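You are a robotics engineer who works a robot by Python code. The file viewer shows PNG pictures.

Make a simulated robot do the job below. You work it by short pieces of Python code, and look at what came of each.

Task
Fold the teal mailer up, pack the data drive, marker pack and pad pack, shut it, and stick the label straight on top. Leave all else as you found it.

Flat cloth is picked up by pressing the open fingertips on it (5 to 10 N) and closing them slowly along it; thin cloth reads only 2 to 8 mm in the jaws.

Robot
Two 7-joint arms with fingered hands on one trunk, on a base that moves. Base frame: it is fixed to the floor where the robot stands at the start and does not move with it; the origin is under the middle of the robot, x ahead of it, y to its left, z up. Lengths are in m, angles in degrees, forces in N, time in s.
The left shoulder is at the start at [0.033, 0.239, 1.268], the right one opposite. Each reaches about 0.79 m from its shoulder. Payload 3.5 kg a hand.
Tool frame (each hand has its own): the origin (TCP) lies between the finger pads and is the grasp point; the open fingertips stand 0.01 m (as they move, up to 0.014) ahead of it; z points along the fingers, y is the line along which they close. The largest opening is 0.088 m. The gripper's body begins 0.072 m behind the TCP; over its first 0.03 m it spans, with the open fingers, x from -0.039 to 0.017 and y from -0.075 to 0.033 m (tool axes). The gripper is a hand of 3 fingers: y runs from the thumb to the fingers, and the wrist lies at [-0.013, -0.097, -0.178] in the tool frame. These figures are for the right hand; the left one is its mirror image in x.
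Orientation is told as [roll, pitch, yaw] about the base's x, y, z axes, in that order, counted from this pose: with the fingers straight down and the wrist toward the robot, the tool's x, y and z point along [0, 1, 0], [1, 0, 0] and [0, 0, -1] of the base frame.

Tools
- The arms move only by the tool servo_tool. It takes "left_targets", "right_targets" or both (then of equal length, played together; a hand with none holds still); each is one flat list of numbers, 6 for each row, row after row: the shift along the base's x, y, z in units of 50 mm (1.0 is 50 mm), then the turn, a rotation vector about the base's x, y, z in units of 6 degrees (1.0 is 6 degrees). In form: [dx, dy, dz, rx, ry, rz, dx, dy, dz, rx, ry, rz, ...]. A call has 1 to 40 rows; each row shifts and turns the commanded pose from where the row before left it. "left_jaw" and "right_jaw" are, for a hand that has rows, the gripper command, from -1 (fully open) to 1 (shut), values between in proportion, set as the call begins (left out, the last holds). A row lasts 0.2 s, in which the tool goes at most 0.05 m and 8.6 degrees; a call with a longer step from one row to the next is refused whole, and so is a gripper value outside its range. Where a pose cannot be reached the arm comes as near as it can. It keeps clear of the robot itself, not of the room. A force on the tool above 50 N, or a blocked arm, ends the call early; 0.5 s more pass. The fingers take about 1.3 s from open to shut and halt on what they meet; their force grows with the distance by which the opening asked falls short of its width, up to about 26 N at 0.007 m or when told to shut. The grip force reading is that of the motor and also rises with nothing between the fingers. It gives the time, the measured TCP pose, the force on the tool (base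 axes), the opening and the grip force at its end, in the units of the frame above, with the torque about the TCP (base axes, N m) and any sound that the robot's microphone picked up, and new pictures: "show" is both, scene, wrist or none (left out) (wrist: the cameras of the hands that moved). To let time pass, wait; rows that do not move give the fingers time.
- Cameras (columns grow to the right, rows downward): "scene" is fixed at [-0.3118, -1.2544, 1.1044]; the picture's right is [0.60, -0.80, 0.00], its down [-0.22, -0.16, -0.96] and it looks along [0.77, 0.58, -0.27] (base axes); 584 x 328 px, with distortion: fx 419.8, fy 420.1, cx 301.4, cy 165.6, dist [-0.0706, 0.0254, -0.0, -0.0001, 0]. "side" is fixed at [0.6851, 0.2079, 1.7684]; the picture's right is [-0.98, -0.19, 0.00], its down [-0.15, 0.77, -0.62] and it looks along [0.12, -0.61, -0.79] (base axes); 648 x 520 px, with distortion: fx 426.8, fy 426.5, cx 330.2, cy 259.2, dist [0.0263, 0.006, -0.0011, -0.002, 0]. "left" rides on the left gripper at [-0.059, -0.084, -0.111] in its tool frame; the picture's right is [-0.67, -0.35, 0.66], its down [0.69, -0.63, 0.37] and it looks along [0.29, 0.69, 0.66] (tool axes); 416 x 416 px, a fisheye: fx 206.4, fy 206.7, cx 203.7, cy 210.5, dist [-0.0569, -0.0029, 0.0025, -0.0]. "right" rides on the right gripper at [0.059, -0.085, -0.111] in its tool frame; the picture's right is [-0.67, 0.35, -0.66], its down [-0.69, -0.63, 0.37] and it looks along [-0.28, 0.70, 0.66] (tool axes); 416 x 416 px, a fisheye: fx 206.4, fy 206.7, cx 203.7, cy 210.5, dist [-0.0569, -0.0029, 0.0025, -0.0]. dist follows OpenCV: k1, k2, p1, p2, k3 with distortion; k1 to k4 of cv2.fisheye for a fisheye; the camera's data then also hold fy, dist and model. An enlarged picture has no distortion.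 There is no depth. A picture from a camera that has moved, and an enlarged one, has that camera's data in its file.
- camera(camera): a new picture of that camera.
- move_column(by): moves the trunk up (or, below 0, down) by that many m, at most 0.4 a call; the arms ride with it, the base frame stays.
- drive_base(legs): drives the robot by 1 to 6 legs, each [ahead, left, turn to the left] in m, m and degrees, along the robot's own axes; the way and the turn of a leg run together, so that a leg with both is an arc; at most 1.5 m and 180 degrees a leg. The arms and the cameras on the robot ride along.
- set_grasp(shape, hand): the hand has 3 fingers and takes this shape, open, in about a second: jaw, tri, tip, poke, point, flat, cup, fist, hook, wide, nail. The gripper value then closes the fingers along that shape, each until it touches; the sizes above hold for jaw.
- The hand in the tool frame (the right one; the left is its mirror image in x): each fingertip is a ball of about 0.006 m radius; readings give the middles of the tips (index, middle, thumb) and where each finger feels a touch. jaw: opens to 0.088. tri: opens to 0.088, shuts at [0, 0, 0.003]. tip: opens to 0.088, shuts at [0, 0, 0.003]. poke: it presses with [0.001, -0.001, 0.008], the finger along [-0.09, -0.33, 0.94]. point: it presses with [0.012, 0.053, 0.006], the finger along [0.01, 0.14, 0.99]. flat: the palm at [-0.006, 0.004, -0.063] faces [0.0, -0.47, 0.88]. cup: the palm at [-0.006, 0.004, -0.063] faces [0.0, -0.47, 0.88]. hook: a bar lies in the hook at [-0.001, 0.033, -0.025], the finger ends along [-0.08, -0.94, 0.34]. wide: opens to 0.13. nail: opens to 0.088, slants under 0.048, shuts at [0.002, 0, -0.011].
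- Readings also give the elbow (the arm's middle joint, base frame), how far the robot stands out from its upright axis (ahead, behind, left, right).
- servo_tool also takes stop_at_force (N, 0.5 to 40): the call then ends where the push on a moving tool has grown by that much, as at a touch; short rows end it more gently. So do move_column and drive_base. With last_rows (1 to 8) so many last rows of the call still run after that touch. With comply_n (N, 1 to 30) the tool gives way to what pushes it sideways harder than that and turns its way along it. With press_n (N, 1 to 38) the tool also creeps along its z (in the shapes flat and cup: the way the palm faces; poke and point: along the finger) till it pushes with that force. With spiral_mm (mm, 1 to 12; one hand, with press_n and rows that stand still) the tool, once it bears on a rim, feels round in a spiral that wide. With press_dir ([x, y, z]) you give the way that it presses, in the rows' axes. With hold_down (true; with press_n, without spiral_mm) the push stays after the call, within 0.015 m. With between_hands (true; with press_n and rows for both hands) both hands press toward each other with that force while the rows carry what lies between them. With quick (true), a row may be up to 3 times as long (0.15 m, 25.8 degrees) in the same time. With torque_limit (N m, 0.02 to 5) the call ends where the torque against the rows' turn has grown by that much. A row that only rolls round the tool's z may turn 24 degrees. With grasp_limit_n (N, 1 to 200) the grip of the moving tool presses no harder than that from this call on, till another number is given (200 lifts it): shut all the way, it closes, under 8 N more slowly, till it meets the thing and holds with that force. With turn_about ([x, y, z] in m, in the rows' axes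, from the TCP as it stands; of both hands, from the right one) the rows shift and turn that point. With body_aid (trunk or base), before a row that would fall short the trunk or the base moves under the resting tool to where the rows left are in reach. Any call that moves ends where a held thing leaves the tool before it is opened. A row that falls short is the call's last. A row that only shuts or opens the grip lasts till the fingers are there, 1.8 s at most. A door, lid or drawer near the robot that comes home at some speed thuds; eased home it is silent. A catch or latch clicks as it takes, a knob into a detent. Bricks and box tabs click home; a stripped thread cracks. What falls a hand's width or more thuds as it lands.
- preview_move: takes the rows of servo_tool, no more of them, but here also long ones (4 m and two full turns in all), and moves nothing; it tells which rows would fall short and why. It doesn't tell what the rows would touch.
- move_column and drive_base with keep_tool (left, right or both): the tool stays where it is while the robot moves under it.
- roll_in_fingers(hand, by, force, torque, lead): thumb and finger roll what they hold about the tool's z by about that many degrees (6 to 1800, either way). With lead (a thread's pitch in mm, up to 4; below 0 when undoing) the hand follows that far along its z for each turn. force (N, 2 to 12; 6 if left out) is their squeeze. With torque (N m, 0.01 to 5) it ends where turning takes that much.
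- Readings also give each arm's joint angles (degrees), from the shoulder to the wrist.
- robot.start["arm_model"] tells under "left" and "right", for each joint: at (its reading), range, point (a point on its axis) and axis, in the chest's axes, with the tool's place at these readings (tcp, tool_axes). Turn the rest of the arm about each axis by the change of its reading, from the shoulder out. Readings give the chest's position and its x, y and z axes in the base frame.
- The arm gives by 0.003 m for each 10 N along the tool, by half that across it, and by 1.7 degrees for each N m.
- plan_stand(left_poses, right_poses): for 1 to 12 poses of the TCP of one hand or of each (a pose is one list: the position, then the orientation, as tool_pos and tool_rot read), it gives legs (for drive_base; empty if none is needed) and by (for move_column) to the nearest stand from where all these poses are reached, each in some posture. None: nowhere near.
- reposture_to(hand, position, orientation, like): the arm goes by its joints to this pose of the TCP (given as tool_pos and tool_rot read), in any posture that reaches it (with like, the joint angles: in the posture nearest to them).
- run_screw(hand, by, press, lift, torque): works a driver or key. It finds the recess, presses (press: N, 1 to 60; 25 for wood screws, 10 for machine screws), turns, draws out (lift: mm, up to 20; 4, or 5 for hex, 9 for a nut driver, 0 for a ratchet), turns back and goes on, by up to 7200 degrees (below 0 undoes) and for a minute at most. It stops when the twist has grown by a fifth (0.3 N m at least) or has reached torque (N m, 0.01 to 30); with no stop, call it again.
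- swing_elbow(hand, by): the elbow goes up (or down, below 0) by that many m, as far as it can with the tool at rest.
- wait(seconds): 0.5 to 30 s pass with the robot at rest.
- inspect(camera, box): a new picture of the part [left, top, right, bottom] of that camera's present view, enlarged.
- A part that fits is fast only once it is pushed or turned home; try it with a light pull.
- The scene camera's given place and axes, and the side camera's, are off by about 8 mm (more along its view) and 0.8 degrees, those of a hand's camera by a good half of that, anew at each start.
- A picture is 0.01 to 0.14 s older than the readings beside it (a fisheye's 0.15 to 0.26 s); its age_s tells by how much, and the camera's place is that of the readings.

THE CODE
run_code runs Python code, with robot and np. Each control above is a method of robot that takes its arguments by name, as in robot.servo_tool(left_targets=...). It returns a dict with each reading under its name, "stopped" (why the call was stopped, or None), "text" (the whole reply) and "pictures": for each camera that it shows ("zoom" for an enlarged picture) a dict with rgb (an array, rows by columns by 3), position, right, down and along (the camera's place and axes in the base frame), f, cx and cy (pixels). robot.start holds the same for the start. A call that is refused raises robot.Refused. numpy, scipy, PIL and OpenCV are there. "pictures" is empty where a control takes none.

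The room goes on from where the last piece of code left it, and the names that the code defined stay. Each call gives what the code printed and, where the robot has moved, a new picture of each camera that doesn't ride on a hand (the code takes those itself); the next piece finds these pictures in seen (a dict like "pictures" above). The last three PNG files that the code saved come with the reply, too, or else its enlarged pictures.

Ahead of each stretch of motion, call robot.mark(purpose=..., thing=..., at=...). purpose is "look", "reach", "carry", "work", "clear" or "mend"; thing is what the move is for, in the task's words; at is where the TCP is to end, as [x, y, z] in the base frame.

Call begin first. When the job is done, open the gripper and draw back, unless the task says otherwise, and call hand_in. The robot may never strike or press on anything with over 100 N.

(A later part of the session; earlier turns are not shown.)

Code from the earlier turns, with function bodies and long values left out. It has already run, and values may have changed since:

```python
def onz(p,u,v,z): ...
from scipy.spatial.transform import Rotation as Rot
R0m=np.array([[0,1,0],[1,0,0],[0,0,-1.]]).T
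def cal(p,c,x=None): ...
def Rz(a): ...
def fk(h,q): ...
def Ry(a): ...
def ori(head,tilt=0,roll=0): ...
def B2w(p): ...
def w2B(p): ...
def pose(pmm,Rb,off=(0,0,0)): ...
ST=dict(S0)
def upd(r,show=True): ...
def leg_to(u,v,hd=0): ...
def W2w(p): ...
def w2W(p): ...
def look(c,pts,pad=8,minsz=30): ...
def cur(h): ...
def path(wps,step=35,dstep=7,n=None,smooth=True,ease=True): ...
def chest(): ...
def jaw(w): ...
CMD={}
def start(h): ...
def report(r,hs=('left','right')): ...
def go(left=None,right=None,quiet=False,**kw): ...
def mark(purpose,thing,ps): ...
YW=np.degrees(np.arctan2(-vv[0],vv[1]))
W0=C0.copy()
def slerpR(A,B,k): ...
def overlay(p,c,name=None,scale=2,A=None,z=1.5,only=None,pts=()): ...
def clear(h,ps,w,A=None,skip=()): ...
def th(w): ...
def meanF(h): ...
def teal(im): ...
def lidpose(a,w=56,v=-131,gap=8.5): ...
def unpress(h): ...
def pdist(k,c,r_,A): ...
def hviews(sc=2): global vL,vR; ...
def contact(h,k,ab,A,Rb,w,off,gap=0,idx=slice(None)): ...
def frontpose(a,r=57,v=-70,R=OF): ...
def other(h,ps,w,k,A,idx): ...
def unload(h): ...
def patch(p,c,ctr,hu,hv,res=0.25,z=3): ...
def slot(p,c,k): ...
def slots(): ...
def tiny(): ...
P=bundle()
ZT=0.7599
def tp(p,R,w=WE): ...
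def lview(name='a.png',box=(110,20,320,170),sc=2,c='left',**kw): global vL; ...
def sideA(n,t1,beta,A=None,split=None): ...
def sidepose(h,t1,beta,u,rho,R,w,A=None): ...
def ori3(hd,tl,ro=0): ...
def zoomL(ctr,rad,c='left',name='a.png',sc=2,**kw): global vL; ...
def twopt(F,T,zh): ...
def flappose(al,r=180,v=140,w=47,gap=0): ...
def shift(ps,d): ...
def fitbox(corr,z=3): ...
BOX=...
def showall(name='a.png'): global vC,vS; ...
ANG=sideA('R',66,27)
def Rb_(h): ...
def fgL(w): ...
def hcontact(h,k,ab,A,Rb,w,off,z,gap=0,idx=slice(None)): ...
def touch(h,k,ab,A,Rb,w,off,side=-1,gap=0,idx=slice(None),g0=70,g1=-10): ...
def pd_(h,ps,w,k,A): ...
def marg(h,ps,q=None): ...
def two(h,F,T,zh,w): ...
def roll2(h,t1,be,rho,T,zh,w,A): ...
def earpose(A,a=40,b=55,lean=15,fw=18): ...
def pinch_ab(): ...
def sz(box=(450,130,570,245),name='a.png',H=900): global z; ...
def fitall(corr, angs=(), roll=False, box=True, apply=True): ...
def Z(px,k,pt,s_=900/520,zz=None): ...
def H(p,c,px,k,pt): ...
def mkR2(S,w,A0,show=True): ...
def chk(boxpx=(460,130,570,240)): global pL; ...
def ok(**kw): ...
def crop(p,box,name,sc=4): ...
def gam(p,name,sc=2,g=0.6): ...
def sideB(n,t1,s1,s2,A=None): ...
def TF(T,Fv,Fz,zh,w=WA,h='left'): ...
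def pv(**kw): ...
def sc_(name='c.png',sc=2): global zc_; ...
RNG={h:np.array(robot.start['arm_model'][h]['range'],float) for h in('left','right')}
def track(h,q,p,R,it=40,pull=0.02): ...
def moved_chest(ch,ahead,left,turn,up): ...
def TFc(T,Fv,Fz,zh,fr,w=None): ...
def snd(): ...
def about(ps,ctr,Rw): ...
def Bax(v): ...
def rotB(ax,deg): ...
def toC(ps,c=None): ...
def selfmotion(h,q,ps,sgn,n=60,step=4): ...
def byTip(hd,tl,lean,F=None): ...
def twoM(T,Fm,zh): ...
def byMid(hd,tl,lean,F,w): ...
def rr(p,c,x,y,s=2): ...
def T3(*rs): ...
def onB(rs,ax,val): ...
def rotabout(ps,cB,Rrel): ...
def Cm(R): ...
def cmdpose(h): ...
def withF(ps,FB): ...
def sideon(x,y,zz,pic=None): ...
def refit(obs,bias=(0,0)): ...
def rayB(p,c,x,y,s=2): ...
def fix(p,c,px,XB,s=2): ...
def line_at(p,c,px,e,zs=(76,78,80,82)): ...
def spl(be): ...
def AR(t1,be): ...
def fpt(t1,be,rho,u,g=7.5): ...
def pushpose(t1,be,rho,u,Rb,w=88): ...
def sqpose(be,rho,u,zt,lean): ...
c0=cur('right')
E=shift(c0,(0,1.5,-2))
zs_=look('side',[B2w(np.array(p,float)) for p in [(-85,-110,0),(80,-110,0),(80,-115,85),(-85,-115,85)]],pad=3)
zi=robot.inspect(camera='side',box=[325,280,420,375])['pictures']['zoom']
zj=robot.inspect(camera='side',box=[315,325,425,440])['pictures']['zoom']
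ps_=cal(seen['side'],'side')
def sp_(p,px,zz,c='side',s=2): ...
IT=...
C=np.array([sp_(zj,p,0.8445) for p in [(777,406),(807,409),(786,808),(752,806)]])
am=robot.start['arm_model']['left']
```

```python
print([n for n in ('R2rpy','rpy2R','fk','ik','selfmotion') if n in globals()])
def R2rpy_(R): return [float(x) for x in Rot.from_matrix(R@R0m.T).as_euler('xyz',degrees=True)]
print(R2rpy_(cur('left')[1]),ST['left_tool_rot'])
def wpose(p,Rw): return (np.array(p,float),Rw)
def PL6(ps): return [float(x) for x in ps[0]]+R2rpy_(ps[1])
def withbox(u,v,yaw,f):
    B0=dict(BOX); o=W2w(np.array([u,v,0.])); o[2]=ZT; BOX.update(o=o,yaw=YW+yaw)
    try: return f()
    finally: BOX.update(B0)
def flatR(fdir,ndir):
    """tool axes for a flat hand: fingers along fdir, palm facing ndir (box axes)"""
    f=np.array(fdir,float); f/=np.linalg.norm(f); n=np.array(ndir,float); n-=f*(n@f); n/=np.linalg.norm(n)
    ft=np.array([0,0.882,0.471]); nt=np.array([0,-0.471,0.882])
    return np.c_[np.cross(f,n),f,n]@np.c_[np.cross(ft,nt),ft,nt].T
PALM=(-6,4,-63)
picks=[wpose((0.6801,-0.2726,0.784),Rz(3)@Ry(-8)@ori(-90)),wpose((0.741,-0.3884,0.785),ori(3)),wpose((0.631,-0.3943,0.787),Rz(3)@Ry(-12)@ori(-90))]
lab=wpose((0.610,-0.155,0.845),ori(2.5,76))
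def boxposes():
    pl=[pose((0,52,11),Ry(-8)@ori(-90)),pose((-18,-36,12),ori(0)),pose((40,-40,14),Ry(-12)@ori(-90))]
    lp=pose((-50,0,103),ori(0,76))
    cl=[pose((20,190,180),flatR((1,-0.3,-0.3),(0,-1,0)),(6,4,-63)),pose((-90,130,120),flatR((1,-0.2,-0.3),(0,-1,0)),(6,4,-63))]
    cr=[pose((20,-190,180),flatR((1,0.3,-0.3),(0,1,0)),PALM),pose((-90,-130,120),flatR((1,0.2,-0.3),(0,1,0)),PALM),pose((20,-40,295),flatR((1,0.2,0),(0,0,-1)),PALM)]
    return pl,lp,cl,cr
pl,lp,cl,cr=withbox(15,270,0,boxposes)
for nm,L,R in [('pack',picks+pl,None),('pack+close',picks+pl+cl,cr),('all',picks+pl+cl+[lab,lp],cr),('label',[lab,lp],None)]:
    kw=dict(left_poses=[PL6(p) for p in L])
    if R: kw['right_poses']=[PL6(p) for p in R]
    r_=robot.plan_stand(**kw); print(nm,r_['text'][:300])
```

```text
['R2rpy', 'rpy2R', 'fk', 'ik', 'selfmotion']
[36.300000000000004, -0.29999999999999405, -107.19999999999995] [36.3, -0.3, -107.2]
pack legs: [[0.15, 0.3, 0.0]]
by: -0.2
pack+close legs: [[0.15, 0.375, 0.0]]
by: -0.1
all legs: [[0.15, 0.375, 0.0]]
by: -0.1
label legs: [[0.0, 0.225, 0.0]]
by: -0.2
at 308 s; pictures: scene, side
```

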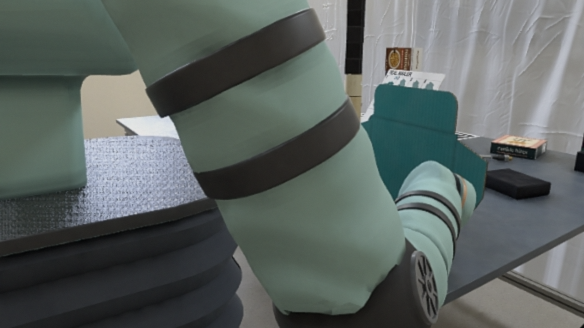

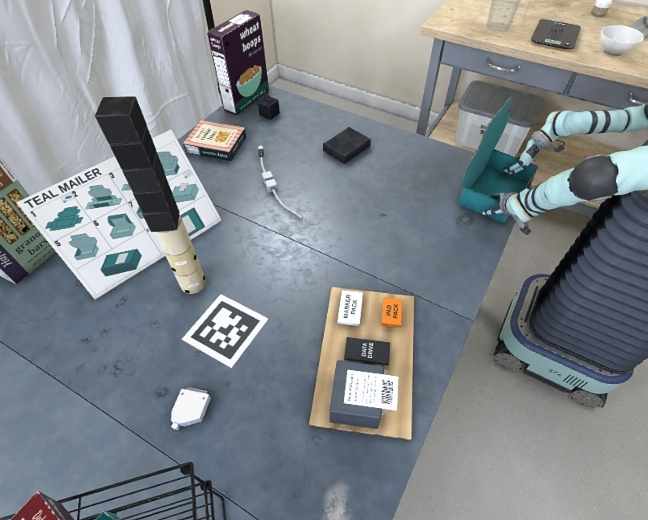

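```python
ch=chest()
x,R,pts,axs=fk('left',np.array([0,0,0,2,0,0,0.])); print(pts.round(3), np.linalg.norm(pts[5]-pts[1]))
def standchest(u,v,hd,up):
    x,y,h=ST['robot x, y, heading']; o=np.array([x,y,0.]); t=W0+Rz(YW)@np.array([u,v,0])/1000; t[2]=0
    Rt=Rz(YW+hd-h); return (t+Rt@(ch[0]-o)+[0,0,up],Rt@ch[1])
def follow(h,wps,q,c,names=None,verbose=False,step=30):
    worst=(0,180); out=[]
    for i in range(len(wps)-1):
        e_=0;m_=180
        for ps in path([wps[i],wps[i+1]],step=step,dstep=8,ease=False):
            q,e,er,m,pts=track(h,q,*toC(ps,c),it=14); e_=max(e_,e+3*er); m_=min(m_,m)
        out.append((round(e_),round(m_)))
        if verbose: print(i,'err',round(e_,1),'margin',round(m_),q.round(),'elbowC',(pts[3]*1000).round(),'wristC',(pts[5]*1000).round())
    return out,q
def upz(ps,z): return (np.array([ps[0][0],ps[0][1],ZT+z/1000]),ps[1])
relL=pose(tuple(w2B(cur('left')[0])),Rb_('left')); BL=(w2B(cur('left')[0]),Rb_('left')); BR=(w2B(cur('right')[0]),Rb_('right'))
for (bu,bv),st in [((15,270),(-470,300,0,-0.12)),((15,270),(-430,310,0,-0.12)),((15,270),(-430,310,0,-0.2)),((15,270),(-400,310,0,-0.1)),((15,270),(-440,320,8,-0.15))]:
    pl,lp,cl,cr=withbox(bu,bv,0,boxposes); s0=withbox(bu,bv,0,lambda:pose(tuple(BL[0]),BL[1]))
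    c=standchest(*st); q=np.array(ST['left_joint angles'],float)
    for k in range(4): q,e,er,m,_=track('left',q,*toC(s0,c))
    w=[s0,upz(s0,130)]
    for a,b in zip(picks,pl): w+=[upz(a,130),a,upz(a,130),upz(b,120),b,upz(b,120)]
    o,q=follow('left',w,q,c); print(st,round(e),o)
```

```text
[[ 0.039  0.175  0.001]
 [ 0.039  0.243  0.001]
 [ 0.039  0.242 -0.09 ]
 [ 0.068  0.242 -0.3  ]
 [ 0.042  0.242 -0.393]
 [ 0.049  0.242 -0.587]
 [ 0.051  0.241 -0.642]] 0.5878385014708521
(-470, 300, 0, -0.12) 0 [(0, 8), (0, 1), (0, 1), (0, 3), (0, 9), (0, 37), (0, 35), (0, 8), (0, 20), (0, 20), (0, 21), (0, 26), (0, 27), (0, 1), (0, 4), (0, 3), (0, 4), (0, 15), (0, 15)]
(-430, 310, 0, -0.12) 18 [(70, 29), (61, 3), (0, 2), (0, 3), (0, 10), (0, 36), (0, 36), (56, 1), (0, 3), (0, 8), (0, 10), (0, 24), (0, 25), (0, 2), (0, 6), (0, 3), (0, 4), (0, 17), (0, 16)]
(-430, 310, 0, -0.2) 21 [(89, 22), (72, 4), (0, 5), (0, 6), (0, 9), (0, 38), (0, 35), (0, 2), (0, 6), (0, 8), (0, 12), (0, 25), (0, 26), (0, 5), (0, 29), (0, 27), (0, 29), (0, 32), (0, 30)]
(-400, 310, 0, -0.1) 0 [(0, 4), (0, 1), (0, 1), (0, 3), (0, 11), (0, 24), (0, 24), (88, 1), (84, 1), (82, 1), (0, 3), (0, 17), (0, 18), (0, 7), (0, 11), (0, 7), (0, 9), (0, 20), (0, 20)]
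(-440, 320, 8, -0.15) 16 [(63, 30), (59, 9), (0, 10), (0, 12), (0, 15), (0, 38), (0, 36), (0, 8), (0, 11), (0, 12), (0, 16), (0, 17), (0, 20), (0, 0), (0, 3), (0, 2), (0, 4), (0, 14), (0, 15)]
at 308 s; pictures: none, as the robot has not moved
```

```python
pl,lp,cl,cr=withbox(15,270,0,boxposes); s0=withbox(15,270,0,lambda:pose(tuple(BL[0]),BL[1]))
c=standchest(-470,300,0,-0.12); q=np.array(ST['left_joint angles'],float)
for k in range(4): q,e,er,m,_=track('left',q,*toC(s0,c))
print(q.round())
w=[s0,upz(s0,130)]
for a,b in zip(picks,pl): w+=[upz(a,130),a,upz(b,120),b]
w+=[upz(pl[-1],130)]+cl+[lab,upz(lab,130),lp]
o,q=follow('left',w,q,c,verbose=True)
print('--- from an elbow-down seed')
q=np.array([30,20,-40,80,0,30,0.])
for k in range(6): q,e,er,m,_=track('left',q,*toC(upz(picks[0],130),c))
o,q=follow('left',w[2:],q,c,verbose=True)
```

```text
[  95.   40. -131.  105.  146.   33. -102.]
0 err 0.0 margin 8 [ 114.   47. -135.  116.  156.   27. -100.] elbowC [312. 334. 157.] wristC [399. 177. -69.]
1 err 0.0 margin 1 [ 79.  73. -96.  65. 163. -60. -71.] elbowC [246. 473.  46.] wristC [521. 483. -36.]
2 err 0.0 margin 1 [ 64.  63. -88.  54. 163. -56. -81.] elbowC [264. 456. -25.] wristC [ 526.  483. -141.]
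3 err 0.0 margin 5 [  96.   43. -104.   90.  135.  -33.  -42.] elbowC [341. 332.  74.] wristC [497. 123. -47.]
4 err 0.0 margin 31 [  83.   35. -104.   79.  130.  -27.  -51.] elbowC [350. 316.  -6.] wristC [ 501.  123. -155.]
5 err 17.2 margin 2 [ 103.   47. -130.   69.   96.  -40.   87.] elbowC [327. 349. 105.] wristC [570. 283. -33.]
6 err 0.0 margin 16 [  90.   39. -130.   58.   87.  -33.   92.] elbowC [346. 332.  29.] wristC [ 574.  283. -138.]
7 err 0.0 margin 16 [ 115.   15. -116.   93.   85.  -63.  132.] elbowC [333. 166. 130.] wristC [394. -49. -51.]
8 err 0.0 margin 25 [ 102.    7. -122.   82.   73.  -60.  137.] elbowC [346. 146.  46.] wristC [ 399.  -49. -159.]
9 err 0.0 margin 7 [ 110.   61. -140.   88.   -1.   26.   71.] elbowC [283. 403. 138.] wristC [503. 347. -38.]
10 err 0.0 margin 10 [  90.   57. -128.   79.    1.   21.   65.] elbowC [306. 408.  55.] wristC [ 508.  347. -140.]
11 err 0.0 margin 16 [ 112.   18. -130.   70.    3.   26.   84.] elbowC [344. 188. 113.] wristC [524.  31. -47.]
12 err 0.0 margin 17 [  96.   11. -129.   58.    0.   23.   79.] elbowC [356. 181.  22.] wristC [ 529.   31. -153.]
13 err 0.0 margin 17 [ 113.   18. -130.   70.    1.   26.   85.] elbowC [342. 190. 119.] wristC [524.  31. -37.]
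14 err 0.0 margin 20 [ 28.  47. -34. 108.  53. -24. 114.] elbowC [ 195.  439. -173.] wristC [ 414.  255. -140.]
15 err 0.0 margin 22 [  4.  26. -30. 122.  25. -36. 118.] elbowC [  84.  361. -274.] wristC [ 299.  184. -203.]
16 err 0.0 margin 13 [  7.  -9.  50.  93. -65.  41.  40.] elbowC [  94.  217. -296.] wristC [ 290.  425. -320.]
17 err 0.0 margin 15 [  4.  -7.  45. 102. -68.  31.  53.] elbowC [  82.  226. -298.] wristC [ 288.  425. -275.]
18 err 0.0 margin 0 [-11. -23. -29.  88.   4.  41. -55.] elbowC [  18.  113. -272.] wristC [ 274.  -13. -303.]
--- from an elbow-down seed
0 err 128.2 margin 50 [ 41.  77. -71.  87.  11.   8.  33.] elbowC [176. 513. -43.] wristC [ 411.  455. -198.]
1 err 129.9 margin 7 [ 118.   29. -140.   89.   28.   27.   56.] elbowC [330. 239. 157.] wristC [497. 123. -47.]
2 err 0.0 margin 8 [ 101.   25. -136.   79.   27.   21.   51.] elbowC [358. 244.  62.] wristC [ 501.  123. -155.]
3 err 0.0 margin 12 [ 104.   47. -133.   69.   97.  -39.   87.] elbowC [327. 345. 108.] wristC [570. 283. -33.]
4 err 0.0 margin 14 [  90.   39. -131.   58.   88.  -32.   93.] elbowC [347. 329.  31.] wristC [ 574.  283. -138.]
5 err 0.0 margin 14 [ 116.   15. -117.   93.   86.  -62.  132.] elbowC [332. 163. 132.] wristC [394. -49. -51.]
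6 err 0.0 margin 25 [ 103.    6. -122.   82.   74.  -59.  138.] elbowC [345. 143.  48.] wristC [ 399.  -49. -159.]
7 err 0.0 margin 8 [ 109.   61. -139.   88.   -2.   26.   72.] elbowC [282. 405. 137.] wristC [503. 347. -38.]
8 err 0.0 margin 11 [  90.   57. -128.   79.   -0.   21.   65.] elbowC [305. 408.  54.] wristC [ 508.  347. -140.]
9 err 0.0 margin 16 [ 112.   18. -130.   70.    2.   26.   84.] elbowC [344. 189. 112.] wristC [524.  31. -47.]
10 err 0.0 margin 18 [  96.   11. -128.   58.   -1.   23.   80.] elbowC [356. 181.  21.] wristC [ 529.   31. -153.]
11 err 0.0 margin 18 [ 113.   19. -129.   70.    0.   26.   86.] elbowC [342. 191. 119.] wristC [524.  31. -37.]
12 err 0.0 margin 20 [ 28.  48. -34. 108.  53. -24. 114.] elbowC [ 196.  440. -171.] wristC [ 414.  255. -140.]
13 err 0.0 margin 22 [  4.  27. -31. 122.  24. -36. 118.] elbowC [  85.  363. -273.] wristC [ 299.  184. -203.]
14 err 0.0 margin 13 [  7.  -9.  50.  93. -64.  41.  40.] elbowC [  93.  217. -296.] wristC [ 290.  425. -320.]
15 err 0.0 margin 15 [  4.  -7.  45. 102. -68.  31.  53.] elbowC [  82.  226. -298.] wristC [ 288.  425. -275.]
16 err 0.0 margin 0 [-11. -23. -28.  88.   4.  41. -55.] elbowC [  17.  113. -272.] wristC [ 274.  -13. -303.]
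at 308 s; pictures: none, as the robot has not moved
```

```python
def boxposes2(): return [pose((0,40,11),ori(0)),pose((0,40,27),ori(0)),pose((0,-58,14),ori(0))]
picks=[wpose((0.6801,-0.2726,0.784),ori(-87)),wpose((0.741,-0.3884,0.785),ori(3)),wpose((0.631,-0.3943,0.787),ori(3))]
pl=withbox(25,285,-2,boxposes2); s0=withbox(25,285,-2,lambda:pose(tuple(BL[0]),BL[1]))
for st in [(-455,305,1,-0.12),(-455,305,1,-0.2)]:
    c=standchest(*st); q=np.array(ST['left_joint angles'],float); c0_=standchest(*st[:3],0)
    for k in range(4): q,e,er,m,_=track('left',q,*toC(s0,c0_))
    print(st,q.round(),round(e))
    o,q=follow('left',[s0,upz(s0,130)],q,c0_,verbose=True)
    w=[upz(s0,130+st[3]*0)]
    for a,b in zip(picks,pl): w+=[upz(a,130),a,upz(b,120),b]
    o,q=follow('left',w,q,c,verbose=True)
CMD['left']=cmdpose('left'); CMD['right']=cmdpose('right')
def both(dB,yaw,src=None):
    out=[]
    for h in('left','right'):
        p=src[h] if src else cur(h); out.append(shift(rotabout(p,(0,0,0),Rz(yaw)),dB))
    return out
U1=both((0,0,6),0); U2=both((2,-50,22),0)
pl_=path([start('left'),U1[0],U2[0]],n=8); pr_=path([start('right'),U1[1],U2[1]],n=8)
print(pv(left=pl_,right=pr_))
```

```text
(-455, 305, 1, -0.12) [  72.   34. -122.   82.  128.   26.  -96.] 0
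0 err 0.0 margin 18 [  92.   42. -129.  103.  142.   29. -102.] elbowC [342. 340.  44.] wristC [ 410.  185. -188.]
0 err 0.0 margin 1 [ 75.  70. -87.  60. 163. -73. -61.] elbowC [258. 465.  29.] wristC [537. 478. -35.]
1 err 0.0 margin 2 [ 63.  59. -81.  47. 161. -70. -71.] elbowC [275. 442. -40.] wristC [ 542.  478. -141.]
2 err 17.4 margin 5 [ 104.   33. -108.  103.   74.  -69.  124.] elbowC [349. 271. 100.] wristC [409.  34. -51.]
3 err 0.0 margin 35 [  91.   25. -112.   93.   60.  -66.  129.] elbowC [361. 253.  18.] wristC [ 414.   34. -159.]
4 err 0.0 margin 33 [  96.   52. -114.   74.   86.  -52.   92.] elbowC [320. 376.  83.] wristC [559. 269. -34.]
5 err 0.0 margin 32 [  85.   44. -115.   63.   76.  -43.   96.] elbowC [338. 355.  16.] wristC [ 564.  269. -139.]
6 err 0.0 margin 31 [ 105.   33. -109.  103.   75.  -67.  125.] elbowC [348. 266. 106.] wristC [409.  34. -51.]
7 err 0.0 margin 34 [  94.   26. -113.   95.   62.  -65.  130.] elbowC [361. 251.  36.] wristC [ 414.   34. -143.]
8 err 0.0 margin 28 [ 104.   61. -119.  105.   73.  -62.  121.] elbowC [291. 403. 120.] wristC [457. 229. -38.]
9 err 0.0 margin 28 [  90.   52. -119.   97.   59.  -58.  130.] elbowC [319. 387.  53.] wristC [ 461.  229. -141.]
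10 err 0.0 margin 29 [ 106.   16. -105.   88.   83.  -72.  124.] elbowC [349. 182.  87.] wristC [404. -64. -51.]
11 err 0.0 margin 31 [  94.    8. -111.   77.   71.  -67.  127.] elbowC [352. 163.   9.] wristC [ 409.  -64. -157.]
(-455, 305, 1, -0.2) [  72.   34. -122.   82.  128.   26.  -96.] 0
0 err 0.0 margin 18 [  92.   42. -129.  103.  142.   29. -102.] elbowC [342. 340.  44.] wristC [ 410.  185. -188.]
0 err 0.0 margin 0 [ 82.  74. -86.  62. 164. -81. -51.] elbowC [247. 469.  65.] wristC [534. 478.  45.]
1 err 0.0 margin 2 [ 70.  67. -82.  58. 160. -73. -62.] elbowC [260. 463.   8.] wristC [539. 478. -61.]
2 err 0.0 margin 11 [ 117.   37. -110.  105.   87.  -65.  118.] elbowC [322. 270. 170.] wristC [406.  34.  29.]
3 err 0.0 margin 33 [ 105.   29. -114.  101.   70.  -63.  128.] elbowC [351. 252.  97.] wristC [411.  34. -80.]
4 err 0.0 margin 29 [ 107.   55. -117.   76.   98.  -56.   86.] elbowC [303. 376. 132.] wristC [556. 269.  46.]
5 err 0.0 margin 28 [  96.   49. -119.   72.   85.  -46.   94.] elbowC [327. 364.  79.] wristC [560. 269. -59.]
6 err 0.0 margin 27 [ 119.   36. -112.  105.   87.  -63.  118.] elbowC [318. 264. 177.] wristC [406.  34.  29.]
7 err 0.0 margin 31 [ 108.   30. -116.  102.   73.  -62.  128.] elbowC [346. 248. 116.] wristC [410.  34. -64.]
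8 err 0.0 margin 23 [ 118.   63. -124.  107.   87.  -62.  113.] elbowC [263. 398. 176.] wristC [453. 229.  41.]
9 err 0.0 margin 22 [ 105.   57. -125.  104.   70.  -58.  125.] elbowC [301. 388. 120.] wristC [458. 229. -61.]
10 err 0.0 margin 23 [ 119.   20. -107.   90.   96.  -68.  119.] elbowC [325. 181. 159.] wristC [400. -64.  29.]
11 err 0.0 margin 34 [ 109.   12. -113.   86.   82.  -64.  127.] elbowC [344. 161.  91.] wristC [405. -64. -77.]
every row is in reach
at 308 s; pictures: scene, side
```

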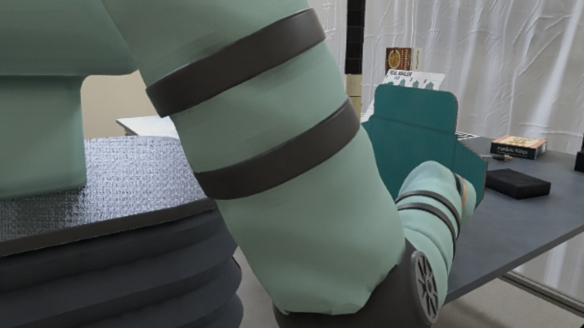

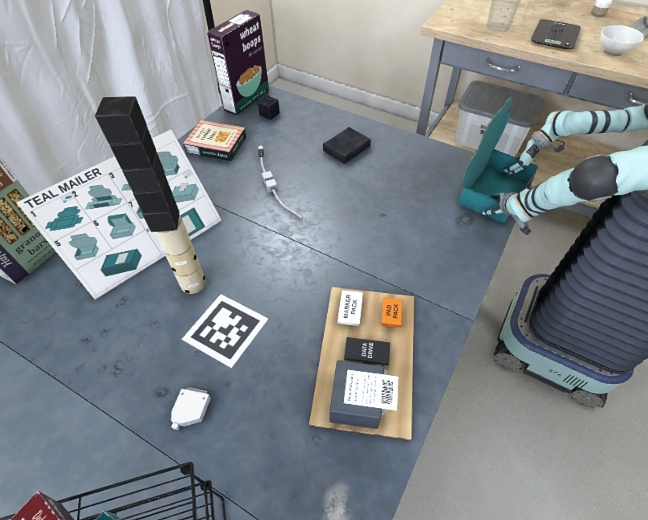

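```python
mark('carry','teal mailer, to the goods',W2w(np.array([25,285+115,38.])))
r=go(left=pl_,right=pr_); print(snd())
z=sz(box=(440,100,570,245))
print(leg_to(-0.455,0.305,0))
```

```text
t 309.5 stopped None
left B [-3.2 66.6 36.3] z [ 0.62  0.05 -0.78] y [ 0.1  -0.99  0.01] F_B [0.7 2.6 0. ] w 0.0072 grip 15.1 q [  74.   39. -123.   90.  128.   31. -100.]
    tips [[-6.3, 61.8, 28.7], [5.2, 57.8, 41.0], [-5.2, 78.7, 32.9]]
right B [  -0.2 -163.7   38.6] z [ 0.6   0.02 -0.8 ] y [-0.08  1.   -0.04] F_B [-0.3 -3.3  0. ] w 0.0103 grip 13.9 q [ 15.  25. -28.  92.  64. -53. -69.]
    tips [[-3.7, -152.4, 34.0], [8.3, -153.7, 43.6], [2.7, -170.5, 37.7]]
   | left_touch: [[-0.0087, 0.0014, 0.0051], -, [-0.0037, -0.008, 0.002]]
   | right_touch: [[0.005, 0.0076, 0.0015], [-0.0091, 0.0048, 0.0028], [-0.002, -0.0031, 0.0018]]
   | left joints allow a turn about the tool's z of: [280.0, -300.0]
   | right joints allow a turn about the tool's z of: [60.0, -270.0]
[]
[0.05487974239895902, 0.3909560221703527, 0.6518043948035732]
at 310 s; pictures: scene, side, a.png
```

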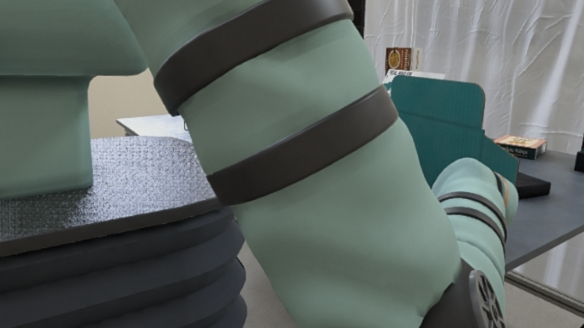

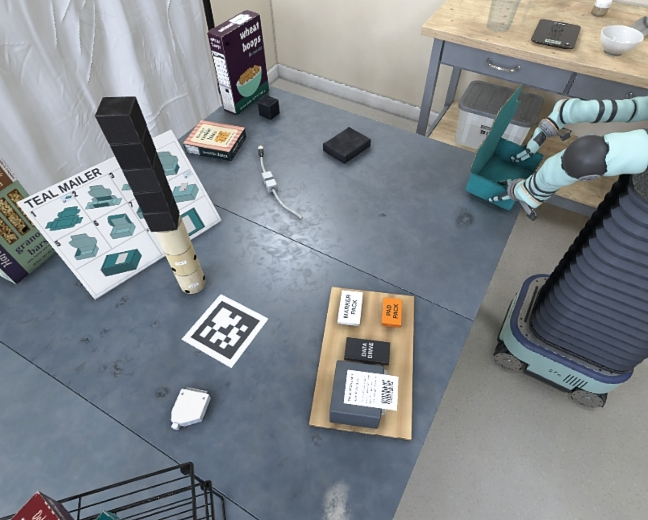

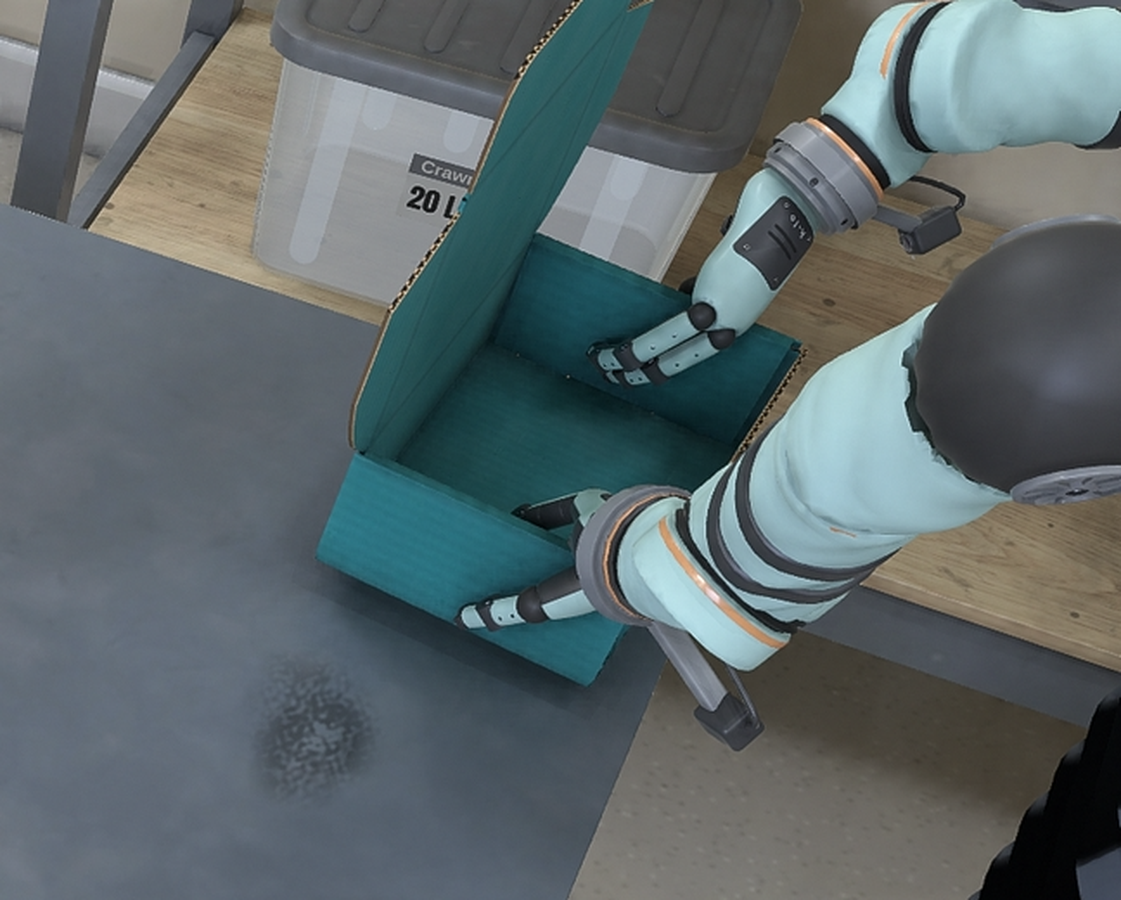

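```python
x0,y0,h0=ST['robot x, y, heading']; boxrel=(Rz(-h0)@(B2w(np.array([2,-50,0.]))-[x0,y0,0]),BOX['yaw']-h0)
r=upd(robot.drive_base(legs=[leg_to(-0.455,0.305,0.5)]),False)
x1,y1,h1=ST['robot x, y, heading']; o=Rz(h1)@boxrel[0]+[x1,y1,0]; o[2]=ZT; BOX.update(o=o,yaw=h1+boxrel[1])
print(w2W(np.array([x1,y1,ZT])).round(0),h1-YW,'box',w2W(BOX['o']).round(0),BOX['yaw']-YW); report(r)
if r['stopped'] is None:
    dn=[shift(cur(h),(0,0,-20)) for h in('left','right')]
    pl_=path([cur('left'),dn[0]],n=5); pr_=path([cur('right'),dn[1]],n=5)
    if ok(left=pl_,right=pr_): r=go(left=pl_,right=pr_,stop_at_force=6)
z=look('side',[B2w(np.array(p,float)) for p in [(-120,-150,0),(120,-150,300),(-120,170,0),(120,170,300),(120,170,0)]],pad=4); overlay(z,'side','a.png',scale=900/520)
```

```text
[-458.  304.    0.] 0.6481956051964275 box [ 19. 294.   0.] -2.444518527709608
t 312.1 stopped None
left B [ -3.  118.7  36.7] z [ 0.62  0.05 -0.79] y [ 0.09 -1.    0.01] F_B [-0.3  1.6 -0.2] w 0.0073 grip 15.1 q [  74.   39. -123.   90.  128.   30. -100.]
    tips [[-1.9, 114.5, 33.5], [5.3, 109.9, 41.3], [-2.6, 129.4, 35.3]]
right B [   0.3 -112.7   38.8] z [ 0.6   0.02 -0.8 ] y [-0.07  1.   -0.03] F_B [ 0.7 -2.8 -0.5] w 0.0095 grip 13.8 q [ 15.  25. -28.  92.  64. -53. -69.]
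    tips [[-3.2, -101.4, 34.2], [8.2, -102.6, 42.4], [4.1, -118.9, 38.5]]
   | left_touch: [[-0.0015, 0.0017, 0.0032], -, [-0.0002, -0.008, 0.0019]]
   | right_touch: [[0.0051, 0.0073, 0.0014], [-0.0082, 0.0054, 0.0019], [-0.0028, -0.003, 0.0017]]
t 313.6 stopped stopped in row 5 (right hand): the force on the tool changed by as much as was asked; the commanded pose now lies on the row's line, as far along as the tool got
left B [ -5.  119.3  22.3] z [ 0.61  0.05 -0.79] y [ 0.09 -1.    0.01] F_B [-0.6  1.9 -0.5] w 0.0086 grip 14.4 q [  72.   38. -122.   87.  126.   30.  -99.]
    tips [[-3.8, 115.1, 19.1], [3.4, 110.5, 26.9], [-5.3, 130.3, 20.3]]
right B [  -1.1 -111.4   29.3] z [ 0.6   0.01 -0.8 ] y [-0.07  1.   -0.04] F_B [ 0.8 -2.6  3.2] w 0.0098 grip 14.0 q [ 15.  25. -29.  90.  64. -51. -71.]
    tips [[-3.6, -100.8, 24.4], [6.5, -101.3, 32.1], [2.8, -118.3, 29.7]]
   | left_touch: [[-0.0006, 0.0022, 0.0029], -, [-0.001, -0.0075, 0.0011]]
   | right_touch: [[0.0058, 0.0064, 0.0018], [-0.0087, 0.0061, 0.0023], [-0.003, -0.0028, 0.0022]]
   | left joints allow a turn about the tool's z of: [280.0, -300.0]
   | right joints allow a turn about the tool's z of: [70.0, -270.0]
   | stopped in row 5 (right hand): the force on the tool changed by as much as was asked; the commanded pose now lies on the row's line, as far along as the tool got
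at 314 s; pictures: scene, side, a.png
```

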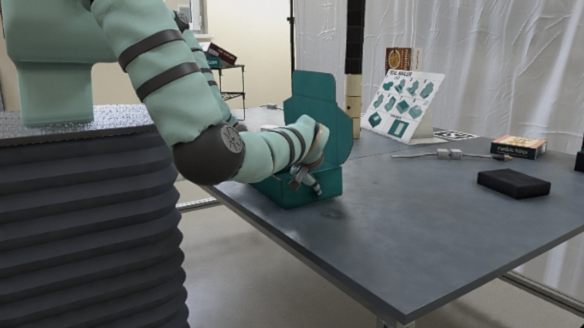

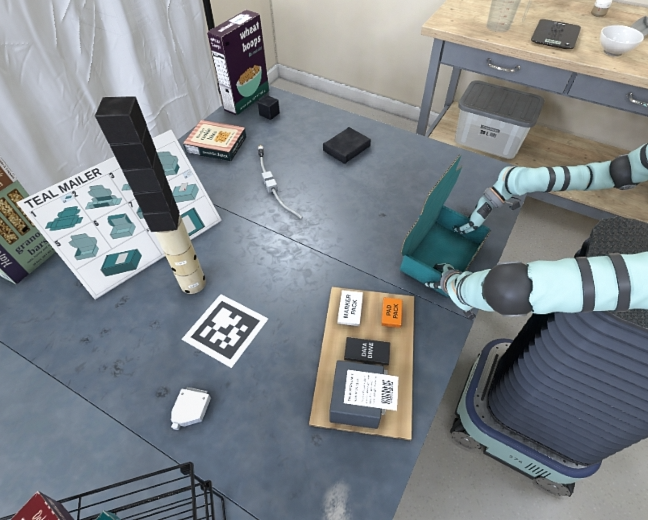

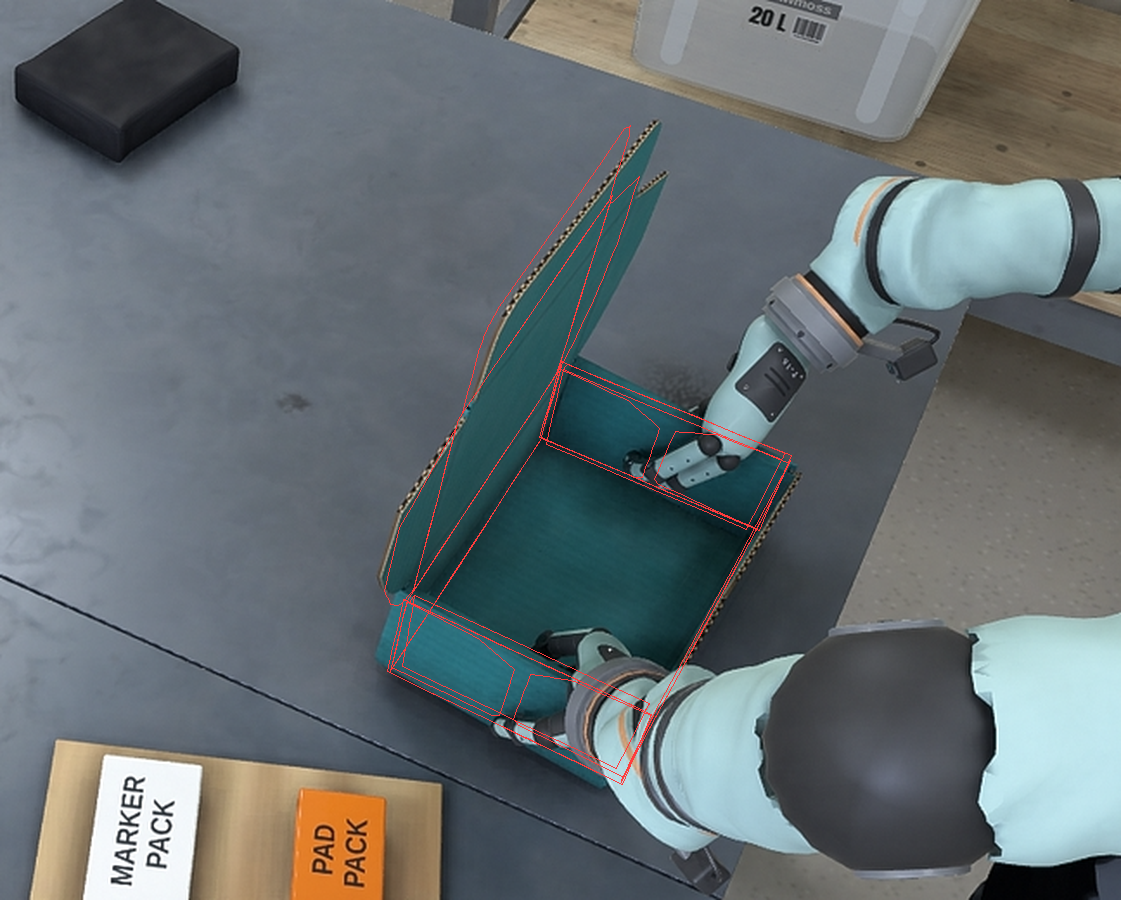

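```python
dn=[shift(cur('left'),(0,0,-5)),shift(cur('right'),(0,0,-6))]
r=go(left=path([cur('left'),dn[0]],n=2),right=path([cur('right'),dn[1]],n=2),quiet=True); print(r['stopped'],ST['left_force'],ST['right_force'])
Ld=wpose((0.6801,-0.2726,0.784),Rz(3)@Ry(-6)@ori(-90))
hov=upz(Ld,225)
cL=cur('left'); cR=cur('right')
l1=shift(cL,(0,0,8)); l2=shift(cL,(-6,3,85)); l3=(np.array([*(0.55*l2[0][:2]+0.45*hov[0][:2]),ZT+0.19]),slerpR(cL[1],hov[1],0.5))
park=pose((-40,-235,330),flatR((1,0.25,0),(0,0,-1)),PALM)
r1=shift(cR,(0,0,8)); r2=shift(cR,(-6,-3,82)); r3=pose((-25,-175,220),slerpR(Rb_('right'),Rz(-BOX['yaw'])@park[1],0.5))
pl_=path([cL,l1],n=2)+path([l1,l2,l3,hov],step=42,n=15); pr_=path([cR,r1],n=2)+path([r1,r2,r3,park],step=42,n=15)
print(pv(left=pl_,right=pr_))
print([list(clear('left',p,40,skip=('outL','spL','inL','bearL','fearL','base')).items())[0] for p in pl_[2:10:2]])
print([list(clear('right',p,40,skip=('outR','spR','inR','bearR','fearR','base')).items())[0] for p in pr_[2::3]])
```

```text
None [0.9, 2.2, 6.0] [4.1, -2.5, 9.8]
every row is in reach
[('front', (25, 34)), ('front', (54, 19)), ('dustL', (63, 23)), ('dustL', (51, 23))]
[('front', (38, 22)), ('lid', (68, 23)), ('dustR', (72, 23)), ('dustR', (86, 23)), ('dustR', (105, 12))]
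at 314 s; pictures: scene, side
```

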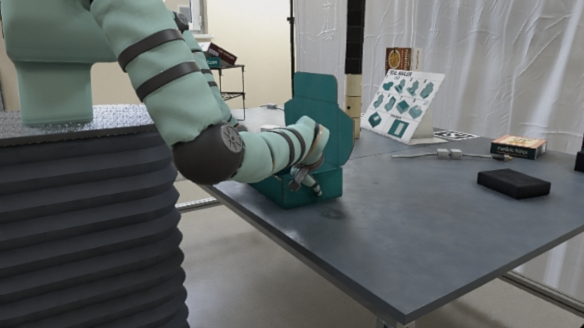

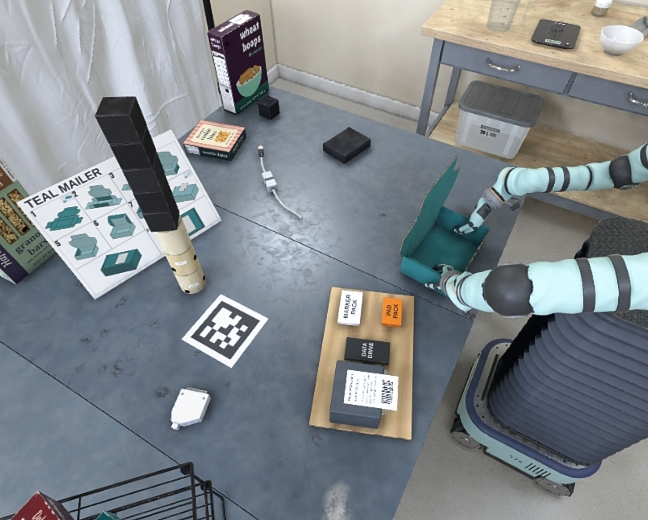

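```python
mark('reach','data drive',Ld)
r=go(left=pl_,right=pr_,left_jaw=jaw(72),right_jaw=jaw(40),grasp_limit_n=200); print(snd())
pl1=robot.camera(camera='left')['pictures']['left']; gam(pl1,'b.png',g=0.7)
z=look('side',[B2w(np.array(p,float)) for p in [(-120,-150,0),(120,-150,300),(-120,170,0),(120,170,300),(120,170,0)]],pad=4); overlay(z,'side','a.png',scale=900/520)
zl1=look('left',[np.array(p) for p in [(0.60,-0.44,0.78),(0.78,-0.44,0.78),(0.78,-0.23,0.78),(0.60,-0.23,0.78)]],pad=5); gam(zl1,'c.png',g=0.7)
```

```text
t 318.7 stopped None
left B [ 40.2 401.6 224. ] z [ 0.11  0.05 -0.99] y [ 0.42 -0.91  0.  ] F_B [-0.3 -1.  -0.3] w 0.0709 grip 0.0 q [ 67.  74. -80.  70. 152. -60. -64.]
    tips [[53.6, 362.1, 220.3], [66.6, 367.6, 222.5], [23.3, 439.9, 221.9]]
right B [ -19.  -223.8  269.8] z [ 0.46  0.1  -0.88] y [0.85 0.22 0.47] F_B [ 1.3 -0.6  0.4] w 0.0398 grip 0.0 q [  4.  12.   5. 136.  44. -85.  23.]
    tips [[3.4, -213.6, 279.7], [6.9, -226.5, 278.3], [-40.8, -229.4, 255.2]]
   | left joints allow a turn about the tool's z of: [70.0, -30.0]
   | right joints allow a turn about the tool's z of: [30.0, -280.0]
[]
at 319 s; pictures: scene, side, b.png, a.png, c.png
```

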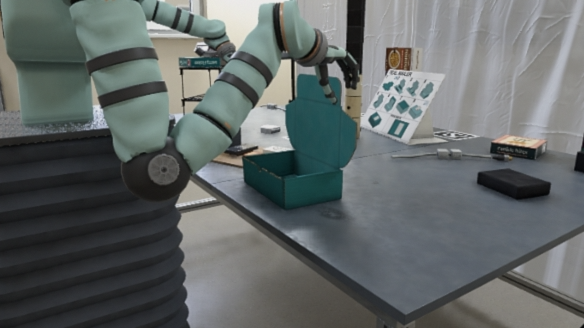

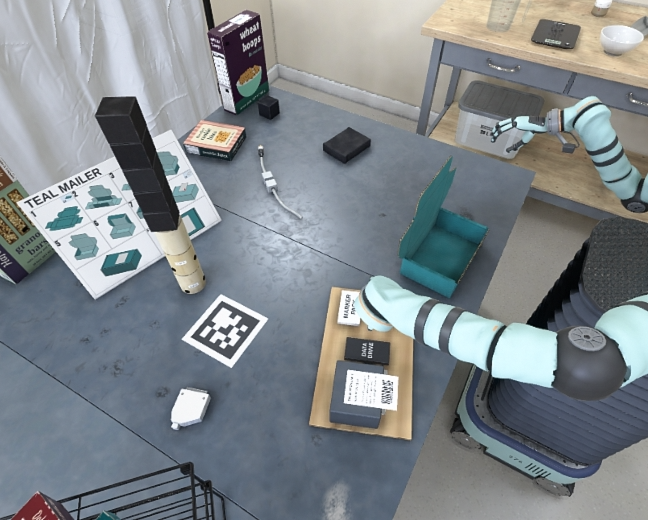

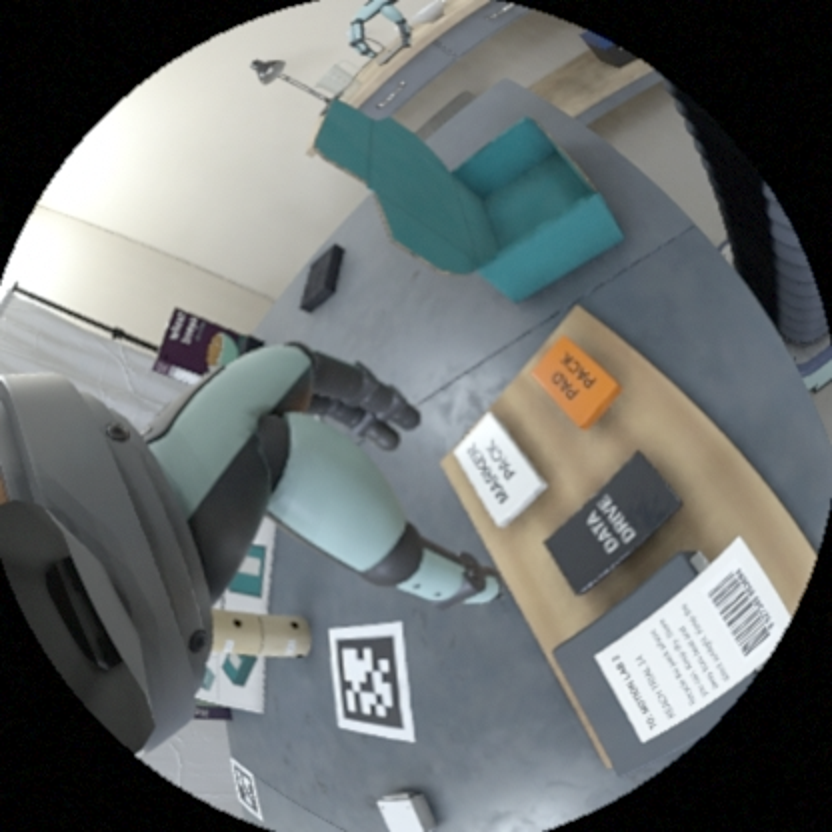

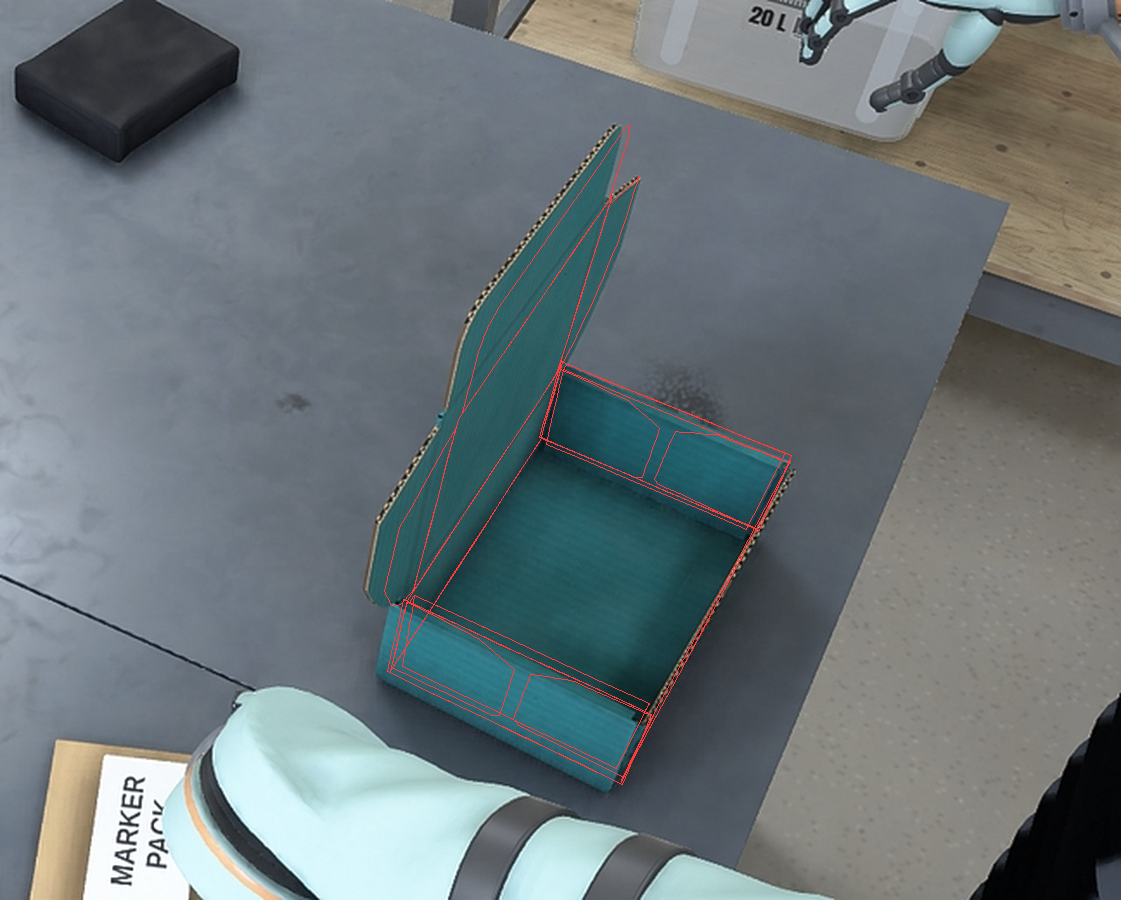

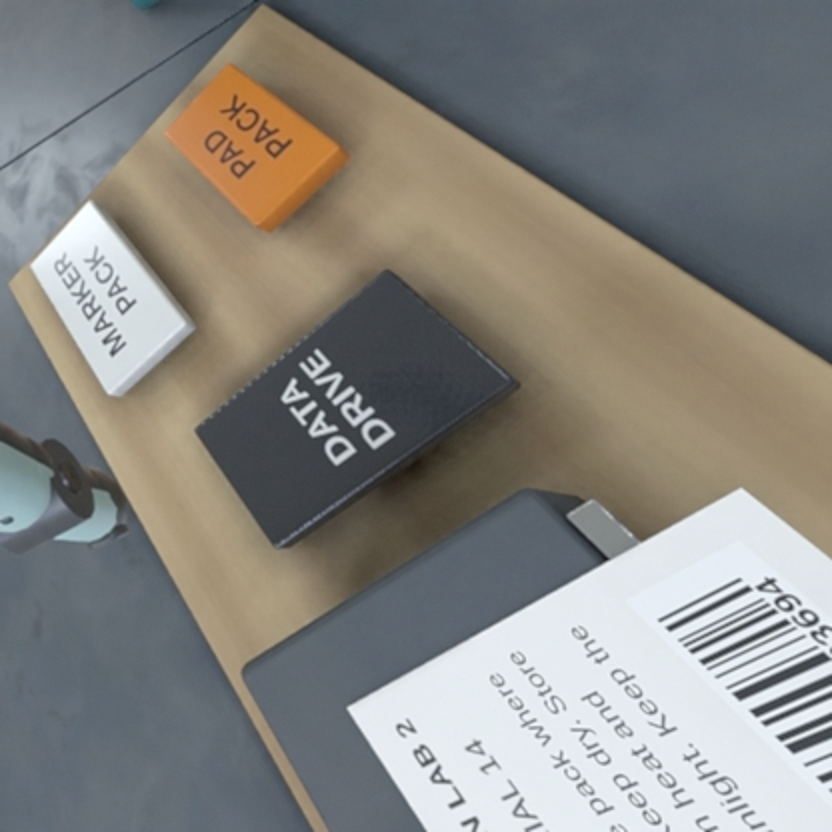

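```python
r=upd(robot.move_column(by=-0.10),False); report(r)
zl2=look('left',[np.array(p) for p in [(0.60,-0.44,0.78),(0.78,-0.44,0.78),(0.78,-0.23,0.78),(0.60,-0.23,0.78)]],pad=5); gam(zl2,'c.png',g=0.7)
zsc=look('scene',[np.array(p) for p in [(0.55,-0.47,0.76),(0.80,-0.46,0.76),(0.75,-0.1,0.86),(0.58,-0.1,0.86)]],pad=3); gam(zsc,'b.png',g=0.7)
z=look('side',[B2w(np.array(p,float)) for p in [(-100,-150,0),(120,-150,300),(-100,150,0),(120,170,300),(120,170,0)]],pad=4); gam(z,'a.png',g=0.7)
```

```text
t 320.5 stopped None
left B [ 37.6 400.9 124.8] z [ 0.11  0.05 -0.99] y [ 0.42 -0.91  0.  ] F_B [-0.7  0.1  0. ] w 0.0709 grip 0.0 q [ 44.  73. -35.  79. 130. -75. -46.]
    tips [[50.9, 361.3, 121.1], [63.9, 366.8, 123.2], [20.8, 439.3, 122.8]]
right B [ -19.1 -225.1  173. ] z [ 0.46  0.1  -0.88] y [0.85 0.22 0.47] F_B [-0.1 -0.3  0.5] w 0.0398 grip 0.0 q [  5.  28.   1. 142.  42. -81.  38.]
    tips [[3.3, -215.0, 182.9], [6.8, -227.8, 181.5], [-40.9, -230.8, 158.4]]
at 320 s; pictures: scene, side, c.png, b.png, a.png
```

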